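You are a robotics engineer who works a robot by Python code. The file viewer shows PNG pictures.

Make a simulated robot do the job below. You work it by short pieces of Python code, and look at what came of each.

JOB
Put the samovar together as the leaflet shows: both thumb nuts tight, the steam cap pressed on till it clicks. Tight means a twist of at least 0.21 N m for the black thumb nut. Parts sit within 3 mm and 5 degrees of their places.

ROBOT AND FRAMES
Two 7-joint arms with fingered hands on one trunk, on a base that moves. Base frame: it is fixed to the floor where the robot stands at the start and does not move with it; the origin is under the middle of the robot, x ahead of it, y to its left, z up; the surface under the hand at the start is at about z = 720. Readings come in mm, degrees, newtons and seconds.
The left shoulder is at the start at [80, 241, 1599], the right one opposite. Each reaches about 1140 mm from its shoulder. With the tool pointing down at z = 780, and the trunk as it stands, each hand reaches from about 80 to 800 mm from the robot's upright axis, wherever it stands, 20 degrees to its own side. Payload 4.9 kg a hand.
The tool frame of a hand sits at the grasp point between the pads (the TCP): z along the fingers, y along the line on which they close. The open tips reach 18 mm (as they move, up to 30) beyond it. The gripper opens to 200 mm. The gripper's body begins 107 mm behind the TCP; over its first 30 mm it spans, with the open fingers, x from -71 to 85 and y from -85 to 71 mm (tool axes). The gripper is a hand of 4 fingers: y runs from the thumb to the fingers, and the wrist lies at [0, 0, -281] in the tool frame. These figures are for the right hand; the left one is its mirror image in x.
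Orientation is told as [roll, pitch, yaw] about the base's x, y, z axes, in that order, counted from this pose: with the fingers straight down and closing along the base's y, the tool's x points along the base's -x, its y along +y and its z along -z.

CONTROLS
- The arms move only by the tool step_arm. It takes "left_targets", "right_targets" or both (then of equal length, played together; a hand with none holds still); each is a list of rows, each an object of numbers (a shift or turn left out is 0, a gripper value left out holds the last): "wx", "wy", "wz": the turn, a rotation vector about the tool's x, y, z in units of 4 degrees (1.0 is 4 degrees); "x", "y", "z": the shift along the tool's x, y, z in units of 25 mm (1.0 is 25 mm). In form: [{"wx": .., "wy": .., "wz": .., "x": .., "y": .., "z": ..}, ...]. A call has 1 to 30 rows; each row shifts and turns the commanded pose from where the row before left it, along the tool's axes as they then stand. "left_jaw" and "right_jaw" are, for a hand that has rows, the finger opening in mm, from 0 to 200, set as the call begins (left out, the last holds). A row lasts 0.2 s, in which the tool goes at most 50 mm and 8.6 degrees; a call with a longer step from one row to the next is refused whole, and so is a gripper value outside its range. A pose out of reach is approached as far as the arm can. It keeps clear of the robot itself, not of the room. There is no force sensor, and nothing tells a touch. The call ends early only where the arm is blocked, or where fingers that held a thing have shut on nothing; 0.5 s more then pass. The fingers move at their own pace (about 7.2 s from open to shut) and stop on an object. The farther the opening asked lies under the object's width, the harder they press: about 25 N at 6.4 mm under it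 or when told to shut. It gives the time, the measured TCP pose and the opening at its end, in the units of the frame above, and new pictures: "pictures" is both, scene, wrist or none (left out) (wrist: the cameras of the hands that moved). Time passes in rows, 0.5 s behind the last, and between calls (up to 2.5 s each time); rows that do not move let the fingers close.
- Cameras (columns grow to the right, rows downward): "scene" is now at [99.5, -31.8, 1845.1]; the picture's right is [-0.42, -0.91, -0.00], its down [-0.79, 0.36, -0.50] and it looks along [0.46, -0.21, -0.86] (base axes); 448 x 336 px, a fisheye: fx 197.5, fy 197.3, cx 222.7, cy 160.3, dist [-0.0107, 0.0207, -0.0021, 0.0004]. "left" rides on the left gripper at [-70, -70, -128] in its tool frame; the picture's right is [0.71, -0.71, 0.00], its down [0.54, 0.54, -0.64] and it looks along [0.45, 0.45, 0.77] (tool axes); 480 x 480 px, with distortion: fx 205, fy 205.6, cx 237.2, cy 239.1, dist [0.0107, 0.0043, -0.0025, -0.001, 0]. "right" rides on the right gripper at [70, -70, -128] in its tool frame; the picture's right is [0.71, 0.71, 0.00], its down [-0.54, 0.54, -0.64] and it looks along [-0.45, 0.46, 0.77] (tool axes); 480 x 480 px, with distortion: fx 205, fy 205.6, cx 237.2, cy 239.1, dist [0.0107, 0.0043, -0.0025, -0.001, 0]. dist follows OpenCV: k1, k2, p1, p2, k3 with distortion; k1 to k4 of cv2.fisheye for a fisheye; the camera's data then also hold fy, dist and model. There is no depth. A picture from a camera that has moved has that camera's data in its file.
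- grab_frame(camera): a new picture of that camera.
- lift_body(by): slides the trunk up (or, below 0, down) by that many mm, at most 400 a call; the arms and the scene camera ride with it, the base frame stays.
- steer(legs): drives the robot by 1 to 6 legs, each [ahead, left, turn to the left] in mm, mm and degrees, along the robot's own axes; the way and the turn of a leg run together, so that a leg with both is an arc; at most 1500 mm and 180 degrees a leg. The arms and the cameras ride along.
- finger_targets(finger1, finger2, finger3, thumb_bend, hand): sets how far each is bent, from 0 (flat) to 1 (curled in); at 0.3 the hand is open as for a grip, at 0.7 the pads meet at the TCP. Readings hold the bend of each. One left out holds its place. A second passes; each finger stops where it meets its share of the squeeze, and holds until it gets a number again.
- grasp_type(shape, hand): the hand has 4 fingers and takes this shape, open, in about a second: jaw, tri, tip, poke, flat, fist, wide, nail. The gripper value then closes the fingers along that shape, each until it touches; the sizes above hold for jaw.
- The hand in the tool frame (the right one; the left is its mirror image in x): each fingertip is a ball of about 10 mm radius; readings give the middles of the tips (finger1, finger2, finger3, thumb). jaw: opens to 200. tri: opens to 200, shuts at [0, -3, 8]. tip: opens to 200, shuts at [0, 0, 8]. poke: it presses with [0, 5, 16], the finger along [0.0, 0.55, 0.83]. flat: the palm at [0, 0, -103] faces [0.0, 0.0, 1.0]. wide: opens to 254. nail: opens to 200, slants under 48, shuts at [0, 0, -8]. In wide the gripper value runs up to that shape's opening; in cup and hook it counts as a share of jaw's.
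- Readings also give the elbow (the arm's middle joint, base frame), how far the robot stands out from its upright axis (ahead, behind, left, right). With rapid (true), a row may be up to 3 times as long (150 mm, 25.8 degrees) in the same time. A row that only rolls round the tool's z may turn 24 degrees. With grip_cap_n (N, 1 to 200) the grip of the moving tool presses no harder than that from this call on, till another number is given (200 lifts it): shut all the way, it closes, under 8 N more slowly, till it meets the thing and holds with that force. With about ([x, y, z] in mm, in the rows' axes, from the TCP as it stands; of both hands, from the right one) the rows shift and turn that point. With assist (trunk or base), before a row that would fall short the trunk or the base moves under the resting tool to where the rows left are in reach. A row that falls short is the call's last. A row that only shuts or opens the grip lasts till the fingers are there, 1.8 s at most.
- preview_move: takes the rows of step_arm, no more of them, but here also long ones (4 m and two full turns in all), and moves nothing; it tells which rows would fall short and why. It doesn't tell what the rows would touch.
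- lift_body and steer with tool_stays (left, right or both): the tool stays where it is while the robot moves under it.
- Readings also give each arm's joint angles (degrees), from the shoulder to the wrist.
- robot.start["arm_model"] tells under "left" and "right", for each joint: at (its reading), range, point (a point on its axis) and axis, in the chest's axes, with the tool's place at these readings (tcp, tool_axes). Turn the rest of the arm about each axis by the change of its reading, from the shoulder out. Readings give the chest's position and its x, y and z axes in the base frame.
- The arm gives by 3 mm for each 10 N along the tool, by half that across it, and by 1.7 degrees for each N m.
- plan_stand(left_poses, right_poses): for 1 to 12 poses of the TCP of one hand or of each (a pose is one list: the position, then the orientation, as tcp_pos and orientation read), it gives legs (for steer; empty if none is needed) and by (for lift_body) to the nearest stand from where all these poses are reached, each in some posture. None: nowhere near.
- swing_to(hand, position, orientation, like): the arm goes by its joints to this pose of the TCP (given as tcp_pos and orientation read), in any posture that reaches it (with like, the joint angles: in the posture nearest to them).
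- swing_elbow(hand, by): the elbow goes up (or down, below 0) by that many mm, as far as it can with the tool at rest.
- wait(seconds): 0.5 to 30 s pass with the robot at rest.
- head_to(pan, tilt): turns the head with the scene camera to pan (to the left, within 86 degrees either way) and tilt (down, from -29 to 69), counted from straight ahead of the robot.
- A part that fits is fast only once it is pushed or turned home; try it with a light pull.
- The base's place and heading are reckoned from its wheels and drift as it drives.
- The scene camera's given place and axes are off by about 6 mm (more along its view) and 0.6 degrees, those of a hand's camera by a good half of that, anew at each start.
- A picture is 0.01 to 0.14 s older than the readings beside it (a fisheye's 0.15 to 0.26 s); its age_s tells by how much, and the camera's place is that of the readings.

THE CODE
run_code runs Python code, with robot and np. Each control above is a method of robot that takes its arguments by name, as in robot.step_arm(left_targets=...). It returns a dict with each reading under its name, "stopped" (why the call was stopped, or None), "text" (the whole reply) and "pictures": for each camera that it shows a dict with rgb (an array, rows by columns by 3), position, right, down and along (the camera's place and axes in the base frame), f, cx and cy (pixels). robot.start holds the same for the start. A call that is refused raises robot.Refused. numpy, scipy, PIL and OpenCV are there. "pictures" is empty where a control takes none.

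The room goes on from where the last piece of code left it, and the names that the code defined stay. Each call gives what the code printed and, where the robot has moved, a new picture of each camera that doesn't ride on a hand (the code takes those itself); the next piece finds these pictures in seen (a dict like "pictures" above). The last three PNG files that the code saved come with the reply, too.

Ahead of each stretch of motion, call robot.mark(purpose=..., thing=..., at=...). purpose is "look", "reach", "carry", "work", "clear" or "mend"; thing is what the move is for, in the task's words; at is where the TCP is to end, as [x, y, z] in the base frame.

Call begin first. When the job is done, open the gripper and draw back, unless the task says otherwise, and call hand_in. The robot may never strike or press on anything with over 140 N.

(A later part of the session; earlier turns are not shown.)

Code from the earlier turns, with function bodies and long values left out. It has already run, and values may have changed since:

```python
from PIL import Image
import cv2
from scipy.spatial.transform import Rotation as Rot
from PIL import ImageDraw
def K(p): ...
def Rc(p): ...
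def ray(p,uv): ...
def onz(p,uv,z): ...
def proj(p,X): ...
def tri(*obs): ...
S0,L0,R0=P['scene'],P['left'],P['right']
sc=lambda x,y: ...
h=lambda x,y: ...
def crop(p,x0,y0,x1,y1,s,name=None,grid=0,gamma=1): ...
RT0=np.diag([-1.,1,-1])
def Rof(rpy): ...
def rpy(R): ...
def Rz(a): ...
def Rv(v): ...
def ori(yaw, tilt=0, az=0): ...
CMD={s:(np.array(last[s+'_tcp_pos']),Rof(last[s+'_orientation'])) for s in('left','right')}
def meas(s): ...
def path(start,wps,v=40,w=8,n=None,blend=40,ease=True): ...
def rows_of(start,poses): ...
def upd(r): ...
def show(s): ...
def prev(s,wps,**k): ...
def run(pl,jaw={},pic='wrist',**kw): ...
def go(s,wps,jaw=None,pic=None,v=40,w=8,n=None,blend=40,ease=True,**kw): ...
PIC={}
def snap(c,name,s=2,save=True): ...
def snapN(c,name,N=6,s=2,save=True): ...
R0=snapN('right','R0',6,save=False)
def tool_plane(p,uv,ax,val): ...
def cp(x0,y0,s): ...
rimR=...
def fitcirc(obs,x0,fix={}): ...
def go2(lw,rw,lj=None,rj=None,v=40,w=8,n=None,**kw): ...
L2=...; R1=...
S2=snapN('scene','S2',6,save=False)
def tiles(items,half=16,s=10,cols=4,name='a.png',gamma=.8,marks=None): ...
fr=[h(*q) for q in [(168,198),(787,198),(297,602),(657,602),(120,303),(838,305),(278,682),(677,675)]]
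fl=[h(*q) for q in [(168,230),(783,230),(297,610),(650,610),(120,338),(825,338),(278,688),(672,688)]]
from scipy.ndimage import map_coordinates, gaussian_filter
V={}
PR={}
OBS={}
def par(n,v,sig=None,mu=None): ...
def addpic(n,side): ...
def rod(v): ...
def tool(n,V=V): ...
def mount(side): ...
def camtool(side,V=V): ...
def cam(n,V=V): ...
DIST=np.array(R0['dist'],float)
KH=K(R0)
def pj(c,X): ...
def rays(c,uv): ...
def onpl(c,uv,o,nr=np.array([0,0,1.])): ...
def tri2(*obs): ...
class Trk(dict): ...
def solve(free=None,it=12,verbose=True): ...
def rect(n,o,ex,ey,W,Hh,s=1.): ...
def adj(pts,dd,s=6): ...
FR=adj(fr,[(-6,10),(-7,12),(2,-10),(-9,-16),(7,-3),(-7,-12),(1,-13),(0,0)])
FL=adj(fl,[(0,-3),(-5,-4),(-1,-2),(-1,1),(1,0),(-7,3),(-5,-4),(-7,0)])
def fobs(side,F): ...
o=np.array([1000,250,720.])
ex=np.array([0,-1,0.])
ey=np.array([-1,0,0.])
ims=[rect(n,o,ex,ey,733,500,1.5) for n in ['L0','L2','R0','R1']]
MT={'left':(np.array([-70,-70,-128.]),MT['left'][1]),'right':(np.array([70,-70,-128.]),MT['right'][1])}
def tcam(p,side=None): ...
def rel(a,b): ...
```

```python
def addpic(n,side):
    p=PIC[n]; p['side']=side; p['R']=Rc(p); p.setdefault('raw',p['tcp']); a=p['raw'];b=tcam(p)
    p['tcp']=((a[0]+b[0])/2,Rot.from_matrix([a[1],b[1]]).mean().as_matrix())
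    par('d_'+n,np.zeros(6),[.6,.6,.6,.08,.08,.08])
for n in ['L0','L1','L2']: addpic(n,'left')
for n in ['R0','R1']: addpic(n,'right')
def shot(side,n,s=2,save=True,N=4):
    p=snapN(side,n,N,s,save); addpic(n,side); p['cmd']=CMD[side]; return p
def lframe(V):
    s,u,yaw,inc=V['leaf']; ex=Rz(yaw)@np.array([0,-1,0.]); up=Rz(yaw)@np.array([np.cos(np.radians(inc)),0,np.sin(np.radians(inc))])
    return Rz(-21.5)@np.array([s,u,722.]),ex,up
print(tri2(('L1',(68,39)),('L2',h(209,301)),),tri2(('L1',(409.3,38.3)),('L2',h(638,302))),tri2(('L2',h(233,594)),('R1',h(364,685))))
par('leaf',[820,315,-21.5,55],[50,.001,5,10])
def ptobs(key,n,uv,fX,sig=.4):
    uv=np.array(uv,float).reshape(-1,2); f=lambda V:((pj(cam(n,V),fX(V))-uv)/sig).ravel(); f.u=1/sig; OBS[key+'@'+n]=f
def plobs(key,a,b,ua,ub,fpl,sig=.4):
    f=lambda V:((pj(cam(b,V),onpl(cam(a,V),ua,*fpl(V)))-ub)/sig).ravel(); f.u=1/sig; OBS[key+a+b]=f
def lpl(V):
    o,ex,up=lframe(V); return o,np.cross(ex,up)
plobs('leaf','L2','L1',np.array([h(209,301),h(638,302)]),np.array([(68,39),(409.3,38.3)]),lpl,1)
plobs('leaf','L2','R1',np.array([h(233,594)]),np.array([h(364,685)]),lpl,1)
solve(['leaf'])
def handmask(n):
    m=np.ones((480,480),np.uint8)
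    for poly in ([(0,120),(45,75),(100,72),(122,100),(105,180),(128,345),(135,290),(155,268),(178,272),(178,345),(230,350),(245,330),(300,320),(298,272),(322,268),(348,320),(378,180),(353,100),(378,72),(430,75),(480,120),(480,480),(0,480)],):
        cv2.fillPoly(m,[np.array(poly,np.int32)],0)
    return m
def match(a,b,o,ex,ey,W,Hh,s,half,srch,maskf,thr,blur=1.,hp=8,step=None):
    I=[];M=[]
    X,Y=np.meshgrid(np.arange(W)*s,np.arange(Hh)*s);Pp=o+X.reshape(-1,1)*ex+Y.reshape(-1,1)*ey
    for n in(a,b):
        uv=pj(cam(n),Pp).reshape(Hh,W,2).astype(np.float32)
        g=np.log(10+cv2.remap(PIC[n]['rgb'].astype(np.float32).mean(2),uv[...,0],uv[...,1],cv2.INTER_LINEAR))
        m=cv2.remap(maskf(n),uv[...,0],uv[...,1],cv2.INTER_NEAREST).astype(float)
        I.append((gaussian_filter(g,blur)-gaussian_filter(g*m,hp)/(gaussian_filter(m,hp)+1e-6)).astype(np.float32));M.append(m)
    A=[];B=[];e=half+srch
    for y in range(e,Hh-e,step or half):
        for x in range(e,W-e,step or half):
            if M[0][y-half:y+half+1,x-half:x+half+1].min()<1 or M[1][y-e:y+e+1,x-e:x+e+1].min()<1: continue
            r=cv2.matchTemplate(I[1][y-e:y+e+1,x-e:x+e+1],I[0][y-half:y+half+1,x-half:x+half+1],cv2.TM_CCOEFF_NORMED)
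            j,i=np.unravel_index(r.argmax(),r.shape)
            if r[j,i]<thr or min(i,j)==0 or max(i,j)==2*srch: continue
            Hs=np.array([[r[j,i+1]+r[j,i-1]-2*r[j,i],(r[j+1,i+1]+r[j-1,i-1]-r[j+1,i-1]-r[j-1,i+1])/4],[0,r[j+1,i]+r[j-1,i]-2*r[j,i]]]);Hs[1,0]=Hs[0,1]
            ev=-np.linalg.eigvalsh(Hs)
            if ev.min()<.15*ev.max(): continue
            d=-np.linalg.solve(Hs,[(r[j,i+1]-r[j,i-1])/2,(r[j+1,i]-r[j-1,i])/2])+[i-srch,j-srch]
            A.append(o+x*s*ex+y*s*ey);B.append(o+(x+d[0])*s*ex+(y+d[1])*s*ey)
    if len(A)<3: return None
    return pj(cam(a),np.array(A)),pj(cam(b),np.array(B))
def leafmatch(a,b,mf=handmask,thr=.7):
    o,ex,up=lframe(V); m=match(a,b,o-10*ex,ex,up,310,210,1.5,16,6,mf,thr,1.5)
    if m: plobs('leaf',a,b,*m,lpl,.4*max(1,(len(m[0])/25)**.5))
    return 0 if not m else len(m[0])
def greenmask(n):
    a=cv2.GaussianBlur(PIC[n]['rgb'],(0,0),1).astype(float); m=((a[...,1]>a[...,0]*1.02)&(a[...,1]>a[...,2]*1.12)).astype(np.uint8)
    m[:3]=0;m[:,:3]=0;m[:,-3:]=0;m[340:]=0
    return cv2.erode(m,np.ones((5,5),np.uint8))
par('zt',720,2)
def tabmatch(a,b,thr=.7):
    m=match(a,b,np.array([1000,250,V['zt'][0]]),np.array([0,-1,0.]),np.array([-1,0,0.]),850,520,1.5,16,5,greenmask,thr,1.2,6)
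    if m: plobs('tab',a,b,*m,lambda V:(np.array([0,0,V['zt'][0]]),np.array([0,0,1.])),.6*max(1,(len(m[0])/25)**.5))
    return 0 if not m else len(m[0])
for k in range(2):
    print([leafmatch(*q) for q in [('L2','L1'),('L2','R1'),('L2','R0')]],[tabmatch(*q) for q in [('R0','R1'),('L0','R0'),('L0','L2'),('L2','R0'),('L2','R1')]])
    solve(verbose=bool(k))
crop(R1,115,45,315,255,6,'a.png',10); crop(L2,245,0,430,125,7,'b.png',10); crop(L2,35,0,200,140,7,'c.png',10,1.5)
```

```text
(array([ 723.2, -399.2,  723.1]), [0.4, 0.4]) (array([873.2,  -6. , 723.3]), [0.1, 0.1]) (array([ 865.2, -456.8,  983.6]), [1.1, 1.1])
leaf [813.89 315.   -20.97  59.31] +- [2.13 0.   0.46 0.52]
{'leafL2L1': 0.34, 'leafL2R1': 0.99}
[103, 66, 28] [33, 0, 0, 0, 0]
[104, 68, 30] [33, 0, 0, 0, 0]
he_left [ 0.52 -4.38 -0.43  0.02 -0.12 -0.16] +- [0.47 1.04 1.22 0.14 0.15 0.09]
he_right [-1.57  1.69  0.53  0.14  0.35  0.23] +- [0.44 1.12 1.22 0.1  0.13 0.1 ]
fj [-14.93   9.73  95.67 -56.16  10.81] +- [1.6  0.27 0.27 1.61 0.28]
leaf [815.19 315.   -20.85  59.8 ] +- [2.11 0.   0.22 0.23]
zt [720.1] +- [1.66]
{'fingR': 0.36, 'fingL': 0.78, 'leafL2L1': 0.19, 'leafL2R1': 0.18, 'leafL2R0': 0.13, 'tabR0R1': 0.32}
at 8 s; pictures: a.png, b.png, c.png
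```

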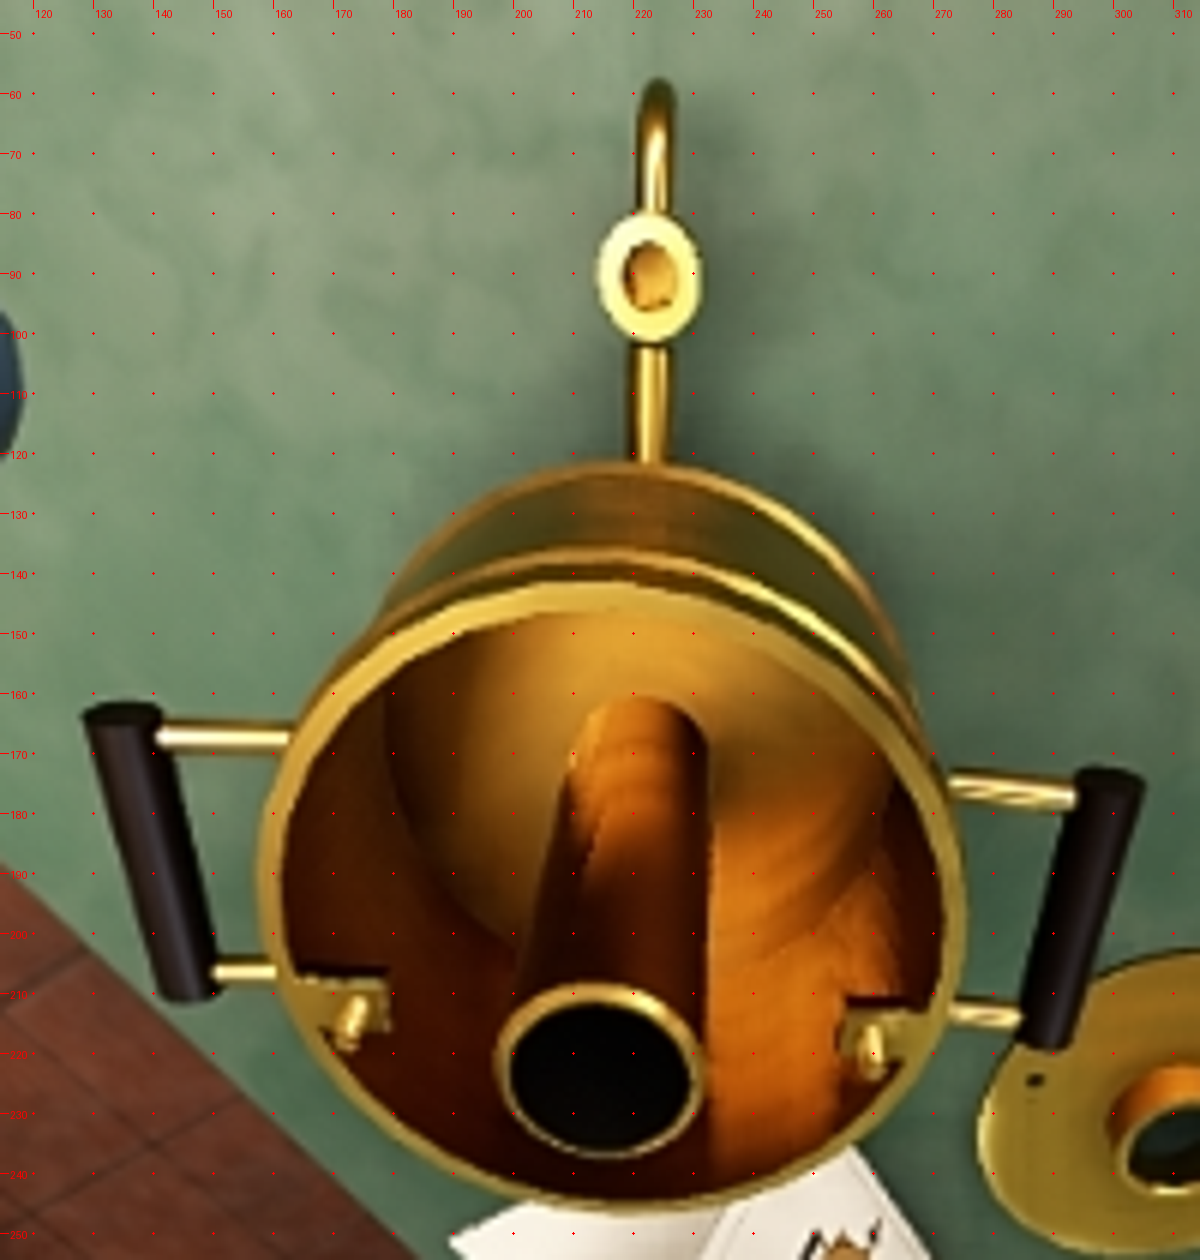

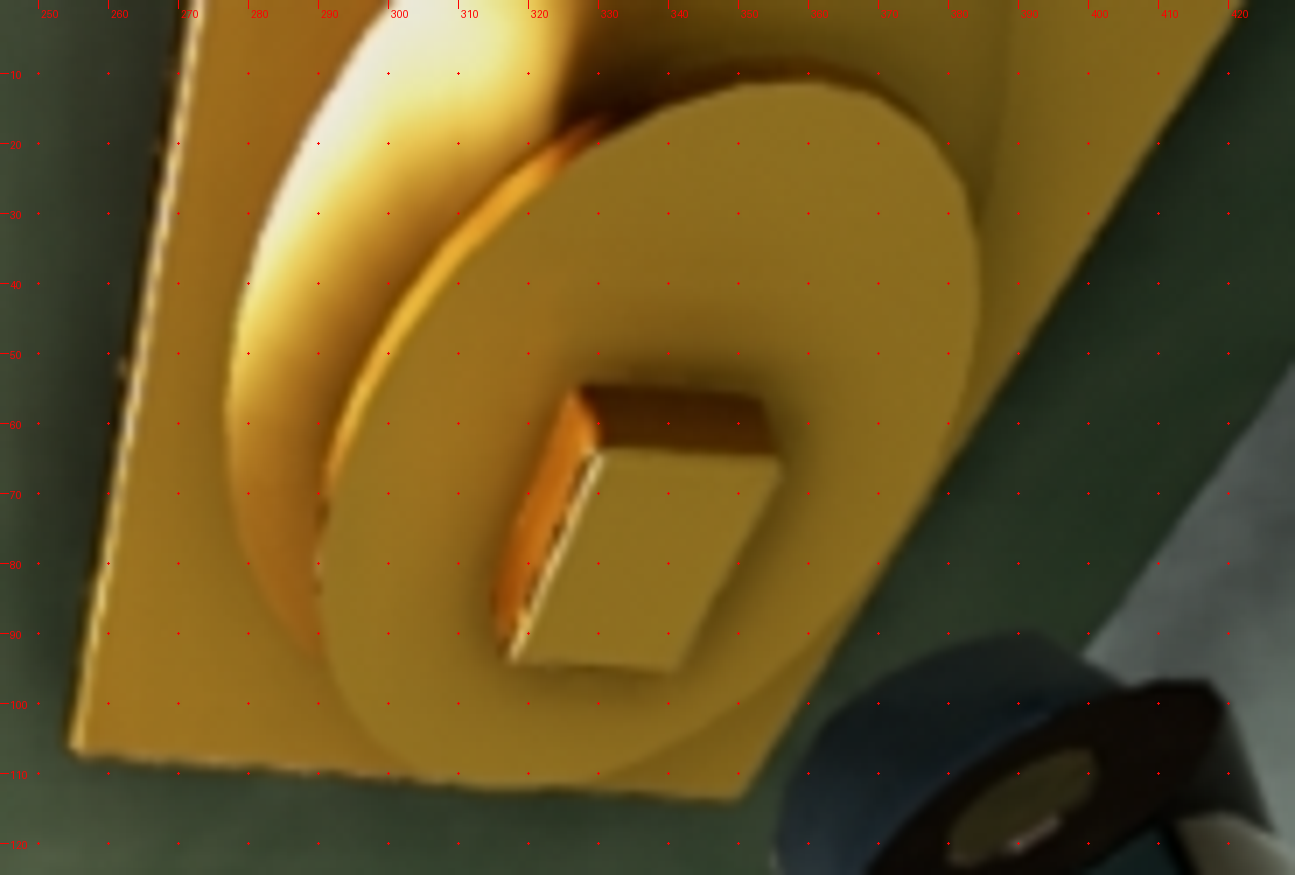

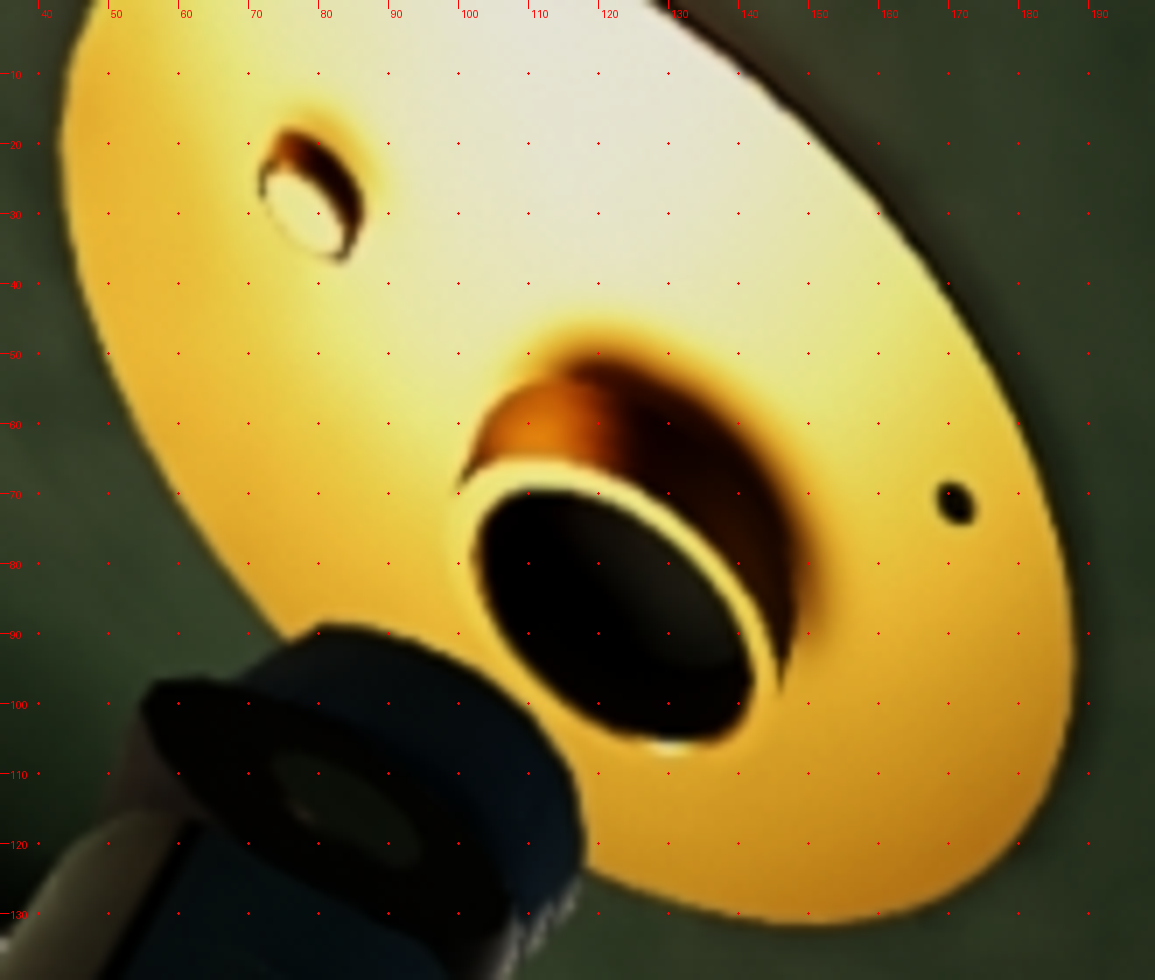

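```python
def W_(name,tab=False):
    def f(V):
        a=V[name]
        if len(a)==3: return np.array([a[0],a[1],V['zt'][0]]),rod(np.array([0,0,a[2]]))
        return a[:3].copy(),rod(np.array([a[3],a[4],0]))@rod(np.array([0,0,a[5]]))
    return f
def H_(name,n):
    # pose in the hand of picture n: frame with z up when the tool points down
    def f(V):
        t,R=tool(n,V);R=R@RT0;o,Q=W_(name)(V); return t+R@o,R@Q
    return f
def C_(sh,off=None):
    # shape (r,z) or (r,z,x); -> centre, radius in the part
    def f(V):
        a=V[sh]; return np.array([a[2] if len(a)>2 else 0,0,a[1]]),a[0]
    return f
def cpts(fr,cf,ang,V=V):
    o,R=fr(V);c,r=cf(V); a=np.radians(ang); return o+(c+r*np.c_[np.cos(a),np.sin(a),0*a])@R.T
def cobs(key,n,uv,fr,cf,sig=.4):
    if isinstance(cf,str): cf=C_(cf)
    uv=np.array(uv,float).reshape(-1,2); sg=sig*max(1,(len(uv)/10)**.5)
    G=np.arange(0,360,1.5)
    def f(V):
        c=cam(n,V);q=pj(c,cpts(fr,cf,G,V));i=((uv[:,None]-q[None])**2).sum(2).argmin(1)
        t=q[(i+1)%len(G)]-q[i-1];t/=np.linalg.norm(t,axis=1)[:,None]+1e-9;d=uv-q[i]
        return (d[:,0]*t[:,1]-d[:,1]*t[:,0])/sg
    f.u=1/sg;f.c=.6/sg;f.uv=uv;f.n=n;f.fr=fr;f.cf=cf;OBS[key+'@'+n]=f
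def csnap(key,n,fr,cf,rng=[(0,360)],w=1.6,step=5,mask=None,sig=.35,ming=6,sign=0):
    if isinstance(cf,str): cf=C_(cf)
    c=cam(n);o,R=fr(V);cc,r=cf(V);l=R.T@(c[0]-o)-cc;a0=np.degrees(np.arctan2(l[1],l[0]))  # angle 0 = toward camera
    ang=a0+np.concatenate([np.arange(a,b,step) for a,b in rng]);q=pj(c,cpts(fr,cf,ang));t=pj(c,cpts(fr,cf,ang+.5))-pj(c,cpts(fr,cf,ang-.5))
    nn=np.c_[t[:,1],-t[:,0]]/(np.linalg.norm(t,axis=1)[:,None]+1e-9); nn*=np.sign(((q-pj(c,o+R@cc))*nn).sum(1))[:,None]
    out=edge(n,q,nn,w,mask,ming,sign)
    if len(out)>=3: cobs(key,n,out,fr,cf,sig)
    else: print('few edges',key,n)
def edge(n,q,nn,w,mask=None,ming=6,sign=0):
    im=PIC[n]['rgb'].astype(float);ss=np.arange(-w-1,w+1.01,.1);out=[]
    for u,d in zip(q,nn):
        if min(u)<3 or max(u)>476 or (mask is not None and not mask[int(u[1]),int(u[0])]): continue
        pr=0
        for e in(-.7,0,.7):
            X=u+ss[:,None]*d+e*np.array([-d[1],d[0]]); pr=pr+np.array([map_coordinates(im[...,k],[X[:,1],X[:,0]],order=1) for k in range(3)])/3
        gg=gaussian_filter(pr,(0,5),order=(0,1),mode='nearest')*10;g=np.linalg.norm(gg,axis=0)
        if sign: g=g*(np.sign(gg.sum(0))==sign)
        g=g[10:-10];i=g.argmax()
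        if 0<i<len(g)-1 and g[i]>ming: out.append(u+ss[10+i]*d)
    return np.array(out)
def over(n,x0,y0,x1,y1,s,name,extra=[],gamma=.8,grid=10,obs=True):
    im=crop(PIC[n],x0,y0,x1,y1,s,None,grid,gamma);d=ImageDraw.Draw(im);T=lambda u:(np.atleast_2d(u)-[x0,y0]+.5)*s
    for k,f in OBS.items():
        if obs and getattr(f,'n',None)==n:
            if hasattr(f,'cf'):
                for u in T(pj(cam(n),cpts(f.fr,f.cf,np.arange(0,360,2.)))): d.point(list(u),fill='cyan')
            for u in T(f.uv): d.ellipse([*(u-1.5),*(u+1.5)],fill='magenta')
    for X in extra:
        for u in T(pj(cam(n),X)): d.ellipse([*(u-1),*(u+1)],fill='cyan')
    if name: im.save(name)
    return im
def fp(fr,g): 
    def f(V):
        o,R=fr(V); return o+np.atleast_2d(np.array(g(V),float))@R.T
    return f
# base
par('base',[699,1,-25]);par('plate',[73,20]);par('disc',[47,50]);par('peg',[15,65])
Fb=W_('base')
sq=lambda sh,ids,z=None:(lambda V:[[a*V[sh][0],b*V[sh][0],V[z or sh][1]] for a,b in ids])
c0=cp(100,0,8);c2=cp(245,0,7)
ptobs('plate','L0',[c0(813,27),c0(110,429),c0(540,1203),c0(1103,980)],fp(Fb,sq('plate',[(1,-1),(1,1),(-1,1),(-1,-1)])),.6)
ptobs('peg','L0',[c0(612,636),c0(482,707),c0(567,880),c0(693,820)],fp(Fb,sq('peg',[(1,-1),(1,1),(-1,1),(-1,-1)])),.6)
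ptobs('plate','L2',[c2(73,755),c2(742,802)],fp(Fb,sq('plate',[(1,-1),(1,1)])),.5)
ptobs('peg','L2',[c2(511,663),c2(680,671),c2(783,457),c2(598,447)],fp(Fb,sq('peg',[(1,-1),(1,1),(-1,1),(-1,-1)])),.5)
ptobs('pegb','L2',[c2(763,396),c2(573,383)],fp(Fb,sq('peg',[(-1,1),(-1,-1)],'disc')),.6)
cobs('disc','L0',[c0(*q) for q in [(545,415),(400,490),(353,660),(420,880),(660,1024),(820,920),(852,760),(770,525)]],Fb,'disc')
cobs('disc','L2',[c2(*q) for q in [(800,81),(930,130),(979,270),(600,143),(420,310),(320,590),(370,735),(700,735)]],Fb,'disc')
# body: x axis toward the tap
par('body0',[643,-543,-142]);par('rimo',[86,170]);par('rimi',[80,170]);par('chi',[19,220]);par('cho',[22,220]);par('tapo',[14,45,117]);par('stud',[-25,65,185])
F0=W_('body0');r1=cp(115,45,6);r0=cp(80,100,6)
rimi=lambda V:(np.array([0,0,V['rimo'][1]]),V['rimi'][0]); cho=lambda V:(np.array([0,0,V['chi'][1]]),V['cho'][0])
cobs('rimo','R0',rimR,F0,'rimo');cobs('rimo','R1',[r1(*q) for q in [(600,580),(420,622),(258,870),(330,1080),(620,1215),(880,1110),(967,900),(800,635)]],F0,'rimo')
cobs('rimi','R1',[r1(*q) for q in [(480,630),(340,720),(281,880),(380,1100),(620,1200),(850,1110),(943,900),(900,770)]],F0,rimi)
cobs('rimi','R0',[r0(*q) for q in [(150,708),(300,722),(450,785),(570,880),(620,1020),(580,1118),(350,1175)]],F0,rimi)
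cobs('chi','R1',[r1(*q) for q in [(598,1002),(510,1075),(605,1150),(692,1080),(535,1025),(670,1128)]],F0,'chi')
cobs('chi','R0',[r0(*q) for q in [(248,1127),(272,1150),(284,1180),(270,1207)]],F0,'chi')
cobs('cho','R1',[r1(*q) for q in [(598,983),(494,1070),(605,1160),(706,1075)]],F0,cho)
cobs('tapo','R1',[r1(*q) for q in [(650,211),(596,275),(650,343),(702,275)]],F0,'tapo')
cobs('tapo','R0',[r0(*q) for q in [(380,245),(335,285),(403,351),(445,310),(425,265),(355,330)]],F0,'tapo')
studb=lambda V:[[V['stud'][0],s*V['stud'][1],V['rimo'][1]] for s in(1,-1)]
studt=lambda V:[[V['stud'][0],s*V['stud'][1],V['stud'][2]] for s in(1,-1)]
ptobs('studt','R1',[r1(347,1041),r1(875,1066)],fp(F0,studt),.6);ptobs('studb','R1',[r1(359,1006),r1(868,1034)],fp(F0,studb),1)
# lid
par('lid0',[645,-258,180]);par('lido',[84,4]);par('coli',[23,28]);par('colo',[27,28]);par('vent',[6,14,58]);par('hole',[-25,65])
Fl=W_('lid0');l2=cp(35,0,7);rb=cp(210,180,7)
colo=lambda V:(np.array([0,0,V['coli'][1]]),V['colo'][0])
holes=lambda ids:(lambda V:[[V['hole'][0],s*V['hole'][1],V['lido'][1]] for s in ids])
cobs('lido','L2',[l2(*q) for q in [(60,150),(130,420),(250,595),(700,910),(900,915),(1075,660),(980,345),(750,72)]],Fl,'lido')
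cobs('coli','L2',[l2(*q) for q in [(545,488),(476,560),(550,695),(690,742),(753,680),(680,550)]],Fl,'coli')
cobs('lido','R0',[rb(*q) for q in [(83,620),(300,464),(520,595),(290,760)]],Fl,'lido')
cobs('coli','R0',[rb(*q) for q in [(243,668),(305,628),(370,663),(305,706)]],Fl,'coli')
ptobs('hole','L2',[l2(956,503)],fp(Fl,holes([-1])),.3);ptobs('hole','R0',[rb(145,578),rb(379,717)],fp(Fl,holes([1,-1])),.3);ptobs('hole','R1',[r1(1035,1080)],fp(Fl,holes([1])),.3)
ventt=lambda V:[[V['vent'][2],0,V['vent'][1]]]
cobs('vent','L2',[l2(*q) for q in [(262,190),(280,170),(325,195),(347,245),(335,262),(285,238)]],Fl,'vent');ptobs('vent','R0',[rb(413,562)],fp(Fl,ventt),.7)
solve(verbose=False)
hm=handmask(0)
for n in('R0','R1'):
    csnap('rimi',n,F0,rimi,mask=hm,sign=1);csnap('chi',n,F0,'chi',step=12,sign=1,mask=None if n=='R1' else (np.indices((480,480))[1]>121));csnap('tapo',n,F0,'tapo',step=15,sign=-1)
for n in('R0','R1','L2','L0'): csnap('lido',n,Fl,'lido',mask=hm,w=2)
for n in('R0','R1','L2'): csnap('coli',n,Fl,'coli',step=12,sign=1)
csnap('colo','L2',Fl,colo,[(-70,70)],step=10,sign=-1,w=2)
for n in('L0','L2'): csnap('disc',n,Fb,'disc',ming=4)
solve()
over('R1',115,45,375,315,5,'a.png')
```

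```text
he_left [ 0.91 -3.97 -1.02 -0.01 -0.26 -0.27] +- [0.37 0.87 1.08 0.09 0.11 0.06]
he_right [-1.58  2.28 -0.01  0.19  0.35  0.24] +- [0.33 0.96 1.09 0.08 0.09 0.08]
fj [-15.67   9.73  95.62 -56.96  10.83] +- [1.42 0.26 0.25 1.43 0.26]
leaf [815.22 315.   -21.01  59.82] +- [1.69 0.   0.17 0.2 ]
zt [720.72] +- [1.47]
base [704.6    3.38 -25.19] +- [0.73 0.56 0.2 ]
plate [76.93  6.91] +- [0.42 1.83]
disc [47.89 49.05] +- [0.2  1.53]
peg [14.88 64.31] +- [0.15 1.52]
body0 [ 637.99 -542.56 -145.8 ] +- [0.72 0.47 0.17]
rimo [ 83.41 173.07] +- [0.31 1.02]
rimi [ 77.59 170.  ] +- [  0.27 100.  ]
chi [ 18.65 223.49] +- [0.14 1.04]
cho [ 22.04 220.  ] +- [  0.3 100. ]
tapo [ 12.15  62.51 122.39] +- [0.12 1.11 0.57]
stud [-18.26  62.96 187.34] +- [1.2  0.7  2.25]
lid0 [ 643.52 -257.2   183.6 ] +- [0.52 0.45 0.32]
lido [83.43  1.79] +- [0.18 1.14]
coli [22.8  22.56] +- [0.13 1.13]
colo [27.59 28.  ] +- [  0.2 100. ]
vent [ 5.41 11.16 57.94] +- [0.16 1.27 0.26]
hole [-17.97  63.47] +- [0.39 0.38]
{'fingR': 0.31, 'fingL': 0.86, 'leafL2L1': 0.19, 'leafL2R1': 0.18, 'leafL2R0': 0.14, 'tabR0R1': 0.32, 'plate@L0': 0.26, 'peg@L0': 0.49, 'plate@L2': 0.17, 'peg@L2': 0.61, 'pegb@L2': 0.59, 'disc@L0': 0.28, 'disc@L2': 0.52, 'rimo@R0': 0.63, 'rimo@R1': 0.62, 'rimi@R1': 0.25, 'rimi@R0': 0.22, 'chi@R1': 0.16, 'chi@R0': 0.11, 'cho@R1': 0.4, 'tapo@R1': 0.11, 'tapo@R0': 0.19, 'studt@R1': 0.29, 'studb@R1': 0.09, 'lido@L2': 0.16, 'coli@L2': 0.35, 'lido@R0': 0.19, 'coli@R0': 0.27, 'hole@L2': 0.11, 'hole@R0': 0.12, 'hole@R1': 0.02, 'vent@L2': 0.15, 'vent@R0': 0.33, 'lido@R1': 0.39, 'lido@L0': 0.68, 'coli@R1': 0.24, 'colo@L2': 0.18}
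at 8 s; pictures: a.png
```

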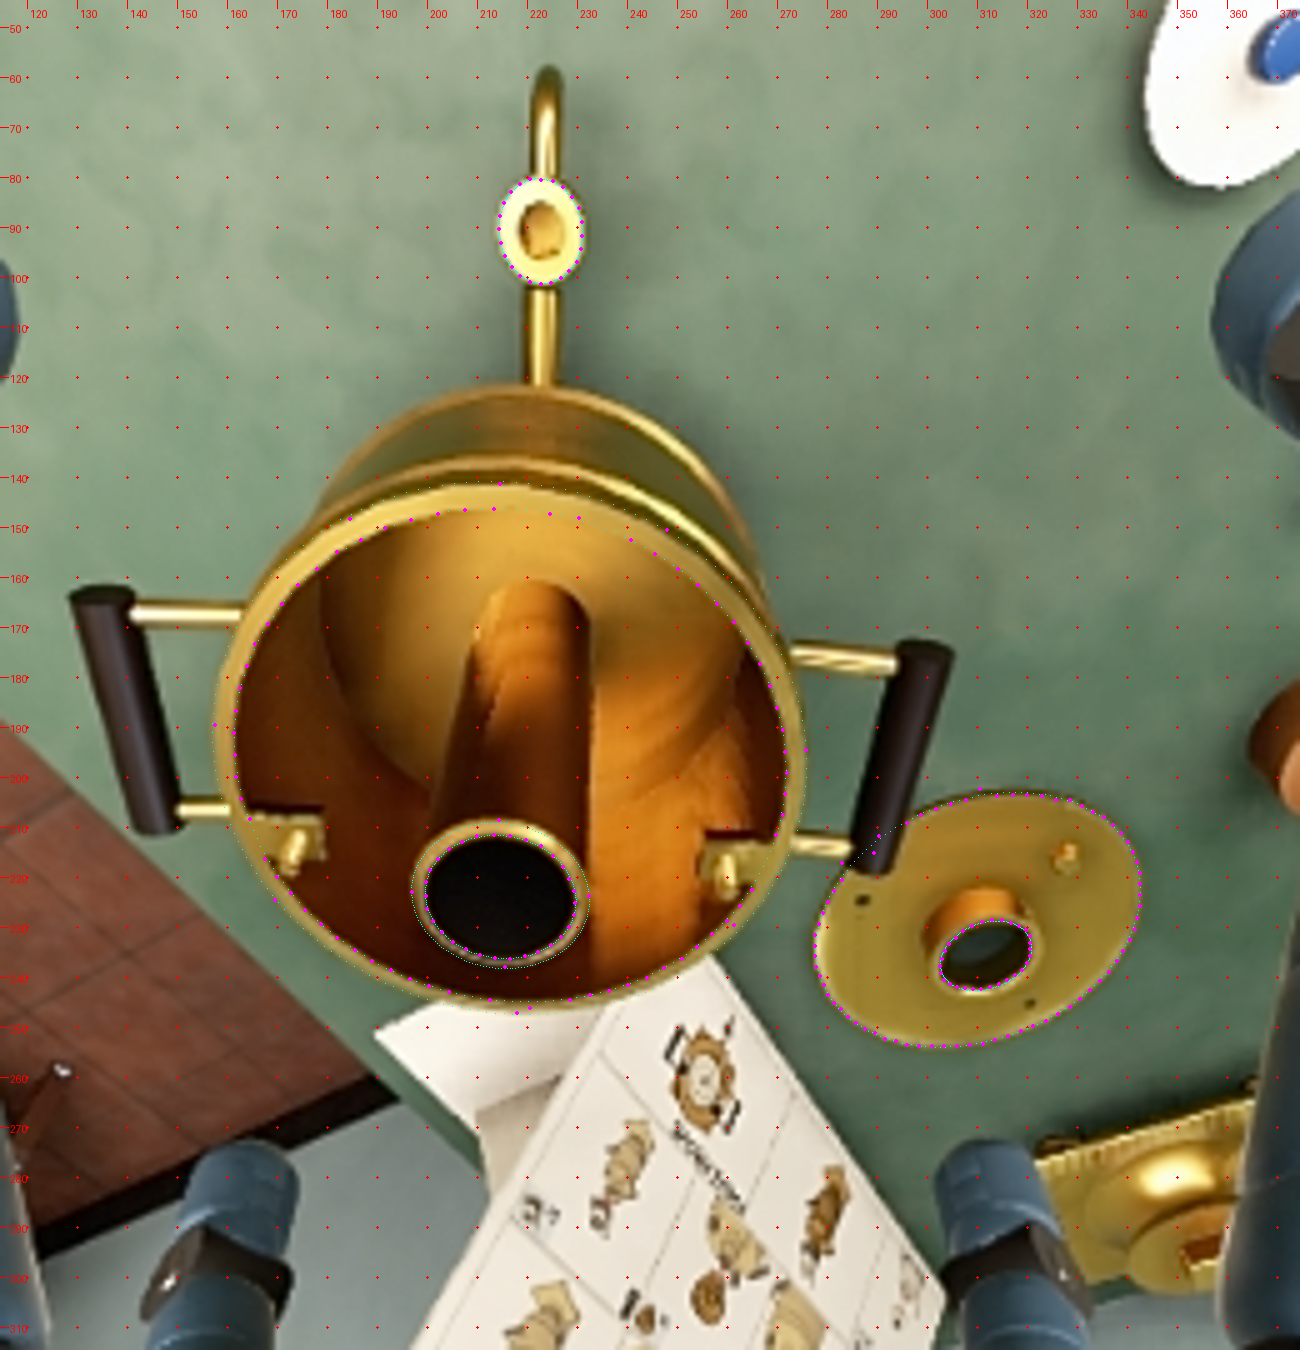

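```python
CMD['left']=tool('L2');CMD['right']=tool('R1')
lw=[((540,0,955),ori(-155,31,-20)),((445,70,885),ori(-153,35,-18))]; rw=[((638,-542.6,975),ori(-10.8)),((638,-542.6,872),None)]
a=prev('left',lw); b_=prev('right',rw)
if 'every row' in a['text'] and 'every row' in b_['text']:
    robot.mark(purpose='reach',thing='samovar body',at=[638,-543,872])
    go2(lw,rw,v=30)
    L3=shot('left','L3'); R2=shot('right','R2')
```

```text
9 every row is in reach
left fingertips at the last pose, as now bent (base frame): [[365.0, 13.0, 833.0], [486.0, -26.0, 923.0], [534.0, 122.0, 922.0], [413.0, 161.0, 832.0]]
6 every row is in reach
right fingertips at the last pose, as now bent (base frame): [[531.0, -523.0, 866.0], [658.0, -436.0, 866.0], [745.0, -564.0, 866.0], [617.0, -651.0, 866.0]]
left t 10.3 pos [445.   68.8 885.9] ori [26.6, 23.7, -147.5] err [ 0.  -1.2  0.9] [-0.32  0.06 -0.28] w 200.1 stop None
   q [1.8, -29.4, -16.7, 113.6, -4.4, -50.3, -51.0] tips [[-109.6, 0.5, 9.2], [0.1, 110.9, 7.7], [110.2, -0.5, 8.2], [0.1, -109.3, 8.7]] chest [4.4, -2.1, 1598.3]
right t 10.3 pos [ 637.5 -542.5  873.3] ori [0.0, -0.1, -10.5] err [-0.5  0.1  1.3] [-0.02 -0.1   0.3 ] w 200.1 stop None
   q [1.5, 29.2, 46.1, 64.6, -20.6, -85.9, -121.8] tips [[108.5, -0.3, 8.5], [-0.1, 109.6, 7.5], [-109.0, 0.5, 8.0], [0.3, -109.5, 8.3]] chest [4.4, -2.1, 1598.3]
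at 10 s; pictures: scene, L3.png, R2.png
```

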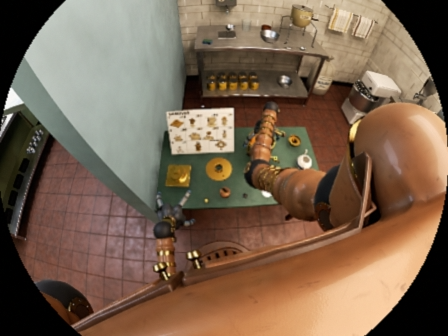

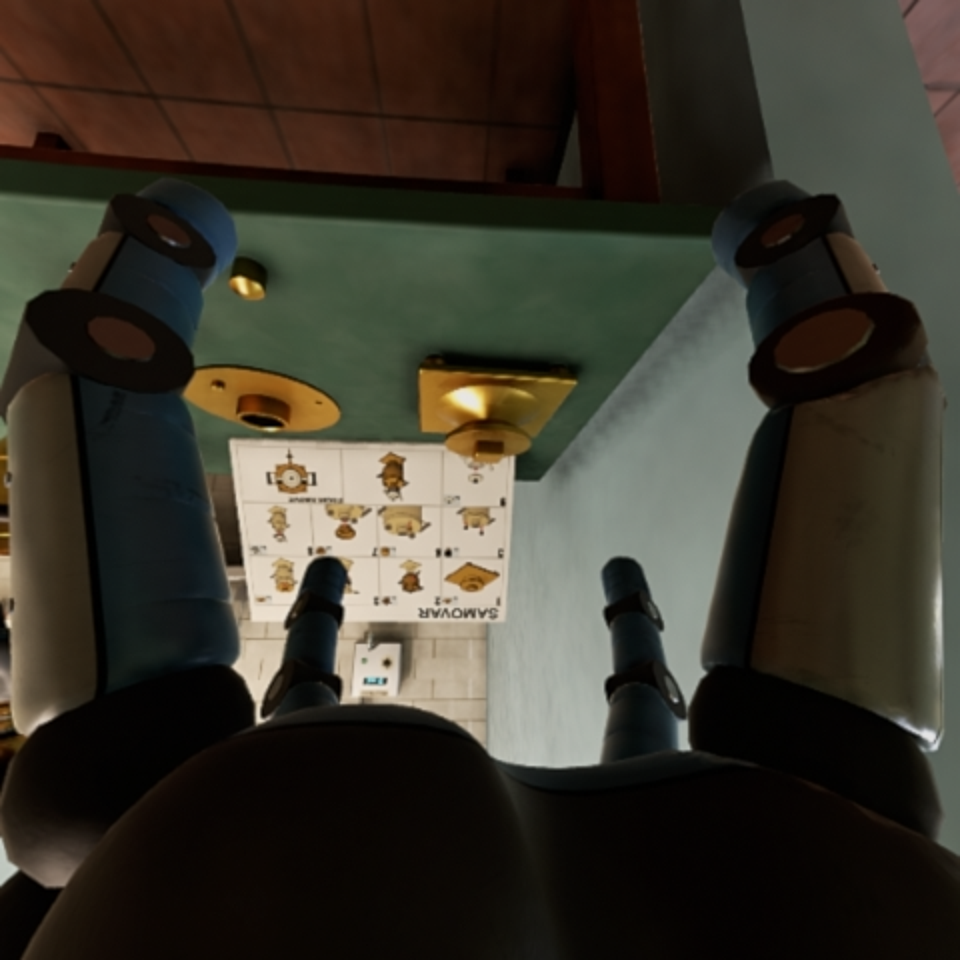

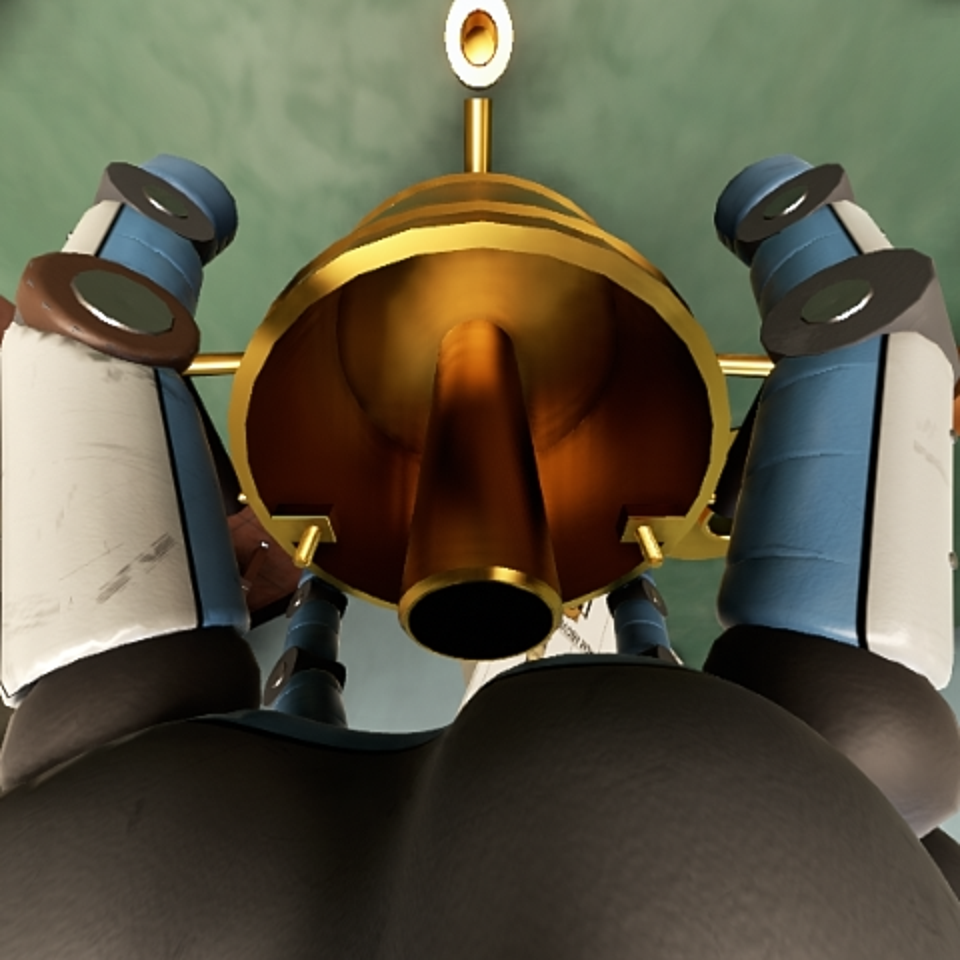

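```python
print(leafmatch('L2','L3'),tabmatch('R1','R2'),tabmatch('R0','R2'),tabmatch('L0','L3',.6))
n='R2'
rows_=np.indices((480,480))[0];cols_=np.indices((480,480))[1]
for w in(3,1.5):
    csnap('rimi',n,F0,rimi,[(-95,95)],sign=1,w=w,step=3.7);csnap('chi',n,F0,'chi',step=11,sign=1,w=w);csnap('tapo',n,F0,'tapo',step=15,sign=-1,w=w)
    solve(verbose=False)
csnap('lido','L3',Fl,'lido',mask=hm);csnap('coli','L3',Fl,'coli',step=12,sign=1)
csnap('lido','R1',Fl,'lido',mask=hm&~((cols_<298)&(rows_<222)));OBS.pop('lido@L0')
solve()
over('R2',130,240,350,340,6,'a.png',[fp(F0,studt)(V),fp(F0,studb)(V)])
allc=[(1,-1),(1,1),(-1,1),(-1,-1)]
over('L3',200,168,300,240,13,'b.png',[fp(Fb,sq('plate',allc))(V),fp(Fb,sq('peg',allc))(V),cpts(Fb,C_('disc'),np.arange(0,360,10.))],.6)
over('L3',85,120,180,225,10,'c.png',gamma=.6)
```

```text
114 0 0 0
he_left [ 0.44 -4.24 -0.96 -0.09 -0.1  -0.22] +- [0.32 0.86 1.02 0.09 0.09 0.07]
he_right [-1.15  2.1   0.06  0.14  0.22  0.16] +- [0.28 0.93 1.04 0.08 0.08 0.07]
fj [-15.55   9.73  95.7  -56.88  10.84] +- [1.35 0.25 0.25 1.36 0.26]
leaf [815.18 315.   -20.93  59.94] +- [1.56 0.   0.16 0.19]
zt [721.21] +- [1.38]
base [702.87   2.29 -25.12] +- [1.01 0.6  0.19]
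plate [76.15 10.06] +- [0.58 2.59]
disc [47.4  51.73] +- [0.32 2.2 ]
peg [14.73 66.76] +- [0.17 2.11]
body0 [ 637.98 -542.36 -145.71] +- [0.55 0.39 0.12]
rimo [ 83.33 173.32] +- [0.27 0.94]
rimi [ 77.48 170.  ] +- [  0.24 100.  ]
chi [ 18.82 223.41] +- [0.09 0.95]
cho [ 22.03 220.  ] +- [  0.29 100.  ]
tapo [ 12.13  63.27 122.23] +- [0.08 1.03 0.42]
stud [-18.11  62.87 187.59] +- [1.2  0.68 2.2 ]
lid0 [ 644.18 -257.42  183.62] +- [0.58 0.41 0.32]
lido [83.32  1.59] +- [0.15 1.04]
coli [22.65 22.49] +- [0.13 1.04]
colo [27.58 28.  ] +- [  0.19 100.  ]
vent [ 5.39 11.09 57.86] +- [0.16 1.19 0.25]
hole [-17.92  63.32] +- [0.38 0.38]
{'fingR': 0.4, 'fingL': 0.88, 'leafL2L1': 0.18, 'leafL2R1': 0.18, 'leafL2R0': 0.14, 'tabR0R1': 0.32, 'plate@L0': 0.27, 'peg@L0': 0.48, 'plate@L2': 0.11, 'peg@L2': 0.62, 'pegb@L2': 0.6, 'disc@L0': 0.27, 'disc@L2': 0.51, 'rimo@R0': 0.68, 'rimo@R1': 0.65, 'rimi@R1': 0.25, 'rimi@R0': 0.19, 'chi@R1': 0.18, 'chi@R0': 0.19, 'cho@R1': 0.4, 'tapo@R1': 0.11, 'tapo@R0': 0.2, 'studt@R1': 0.25, 'studb@R1': 0.08, 'lido@L2': 0.12, 'coli@L2': 0.38, 'lido@R0': 0.17, 'coli@R0': 0.27, 'hole@L2': 0.1, 'hole@R0': 0.12, 'hole@R1': 0.03, 'vent@L2': 0.15, 'vent@R0': 0.41, 'lido@R1': 0.26, 'coli@R1': 0.26, 'colo@L2': 0.17, 'leafL2L3': 0.11, 'rimi@R2': 0.28, 'chi@R2': 0.36, 'tapo@R2': 0.15, 'lido@L3': 0.4, 'coli@L3': 0.6}
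at 10 s; pictures: a.png, b.png, c.png
```

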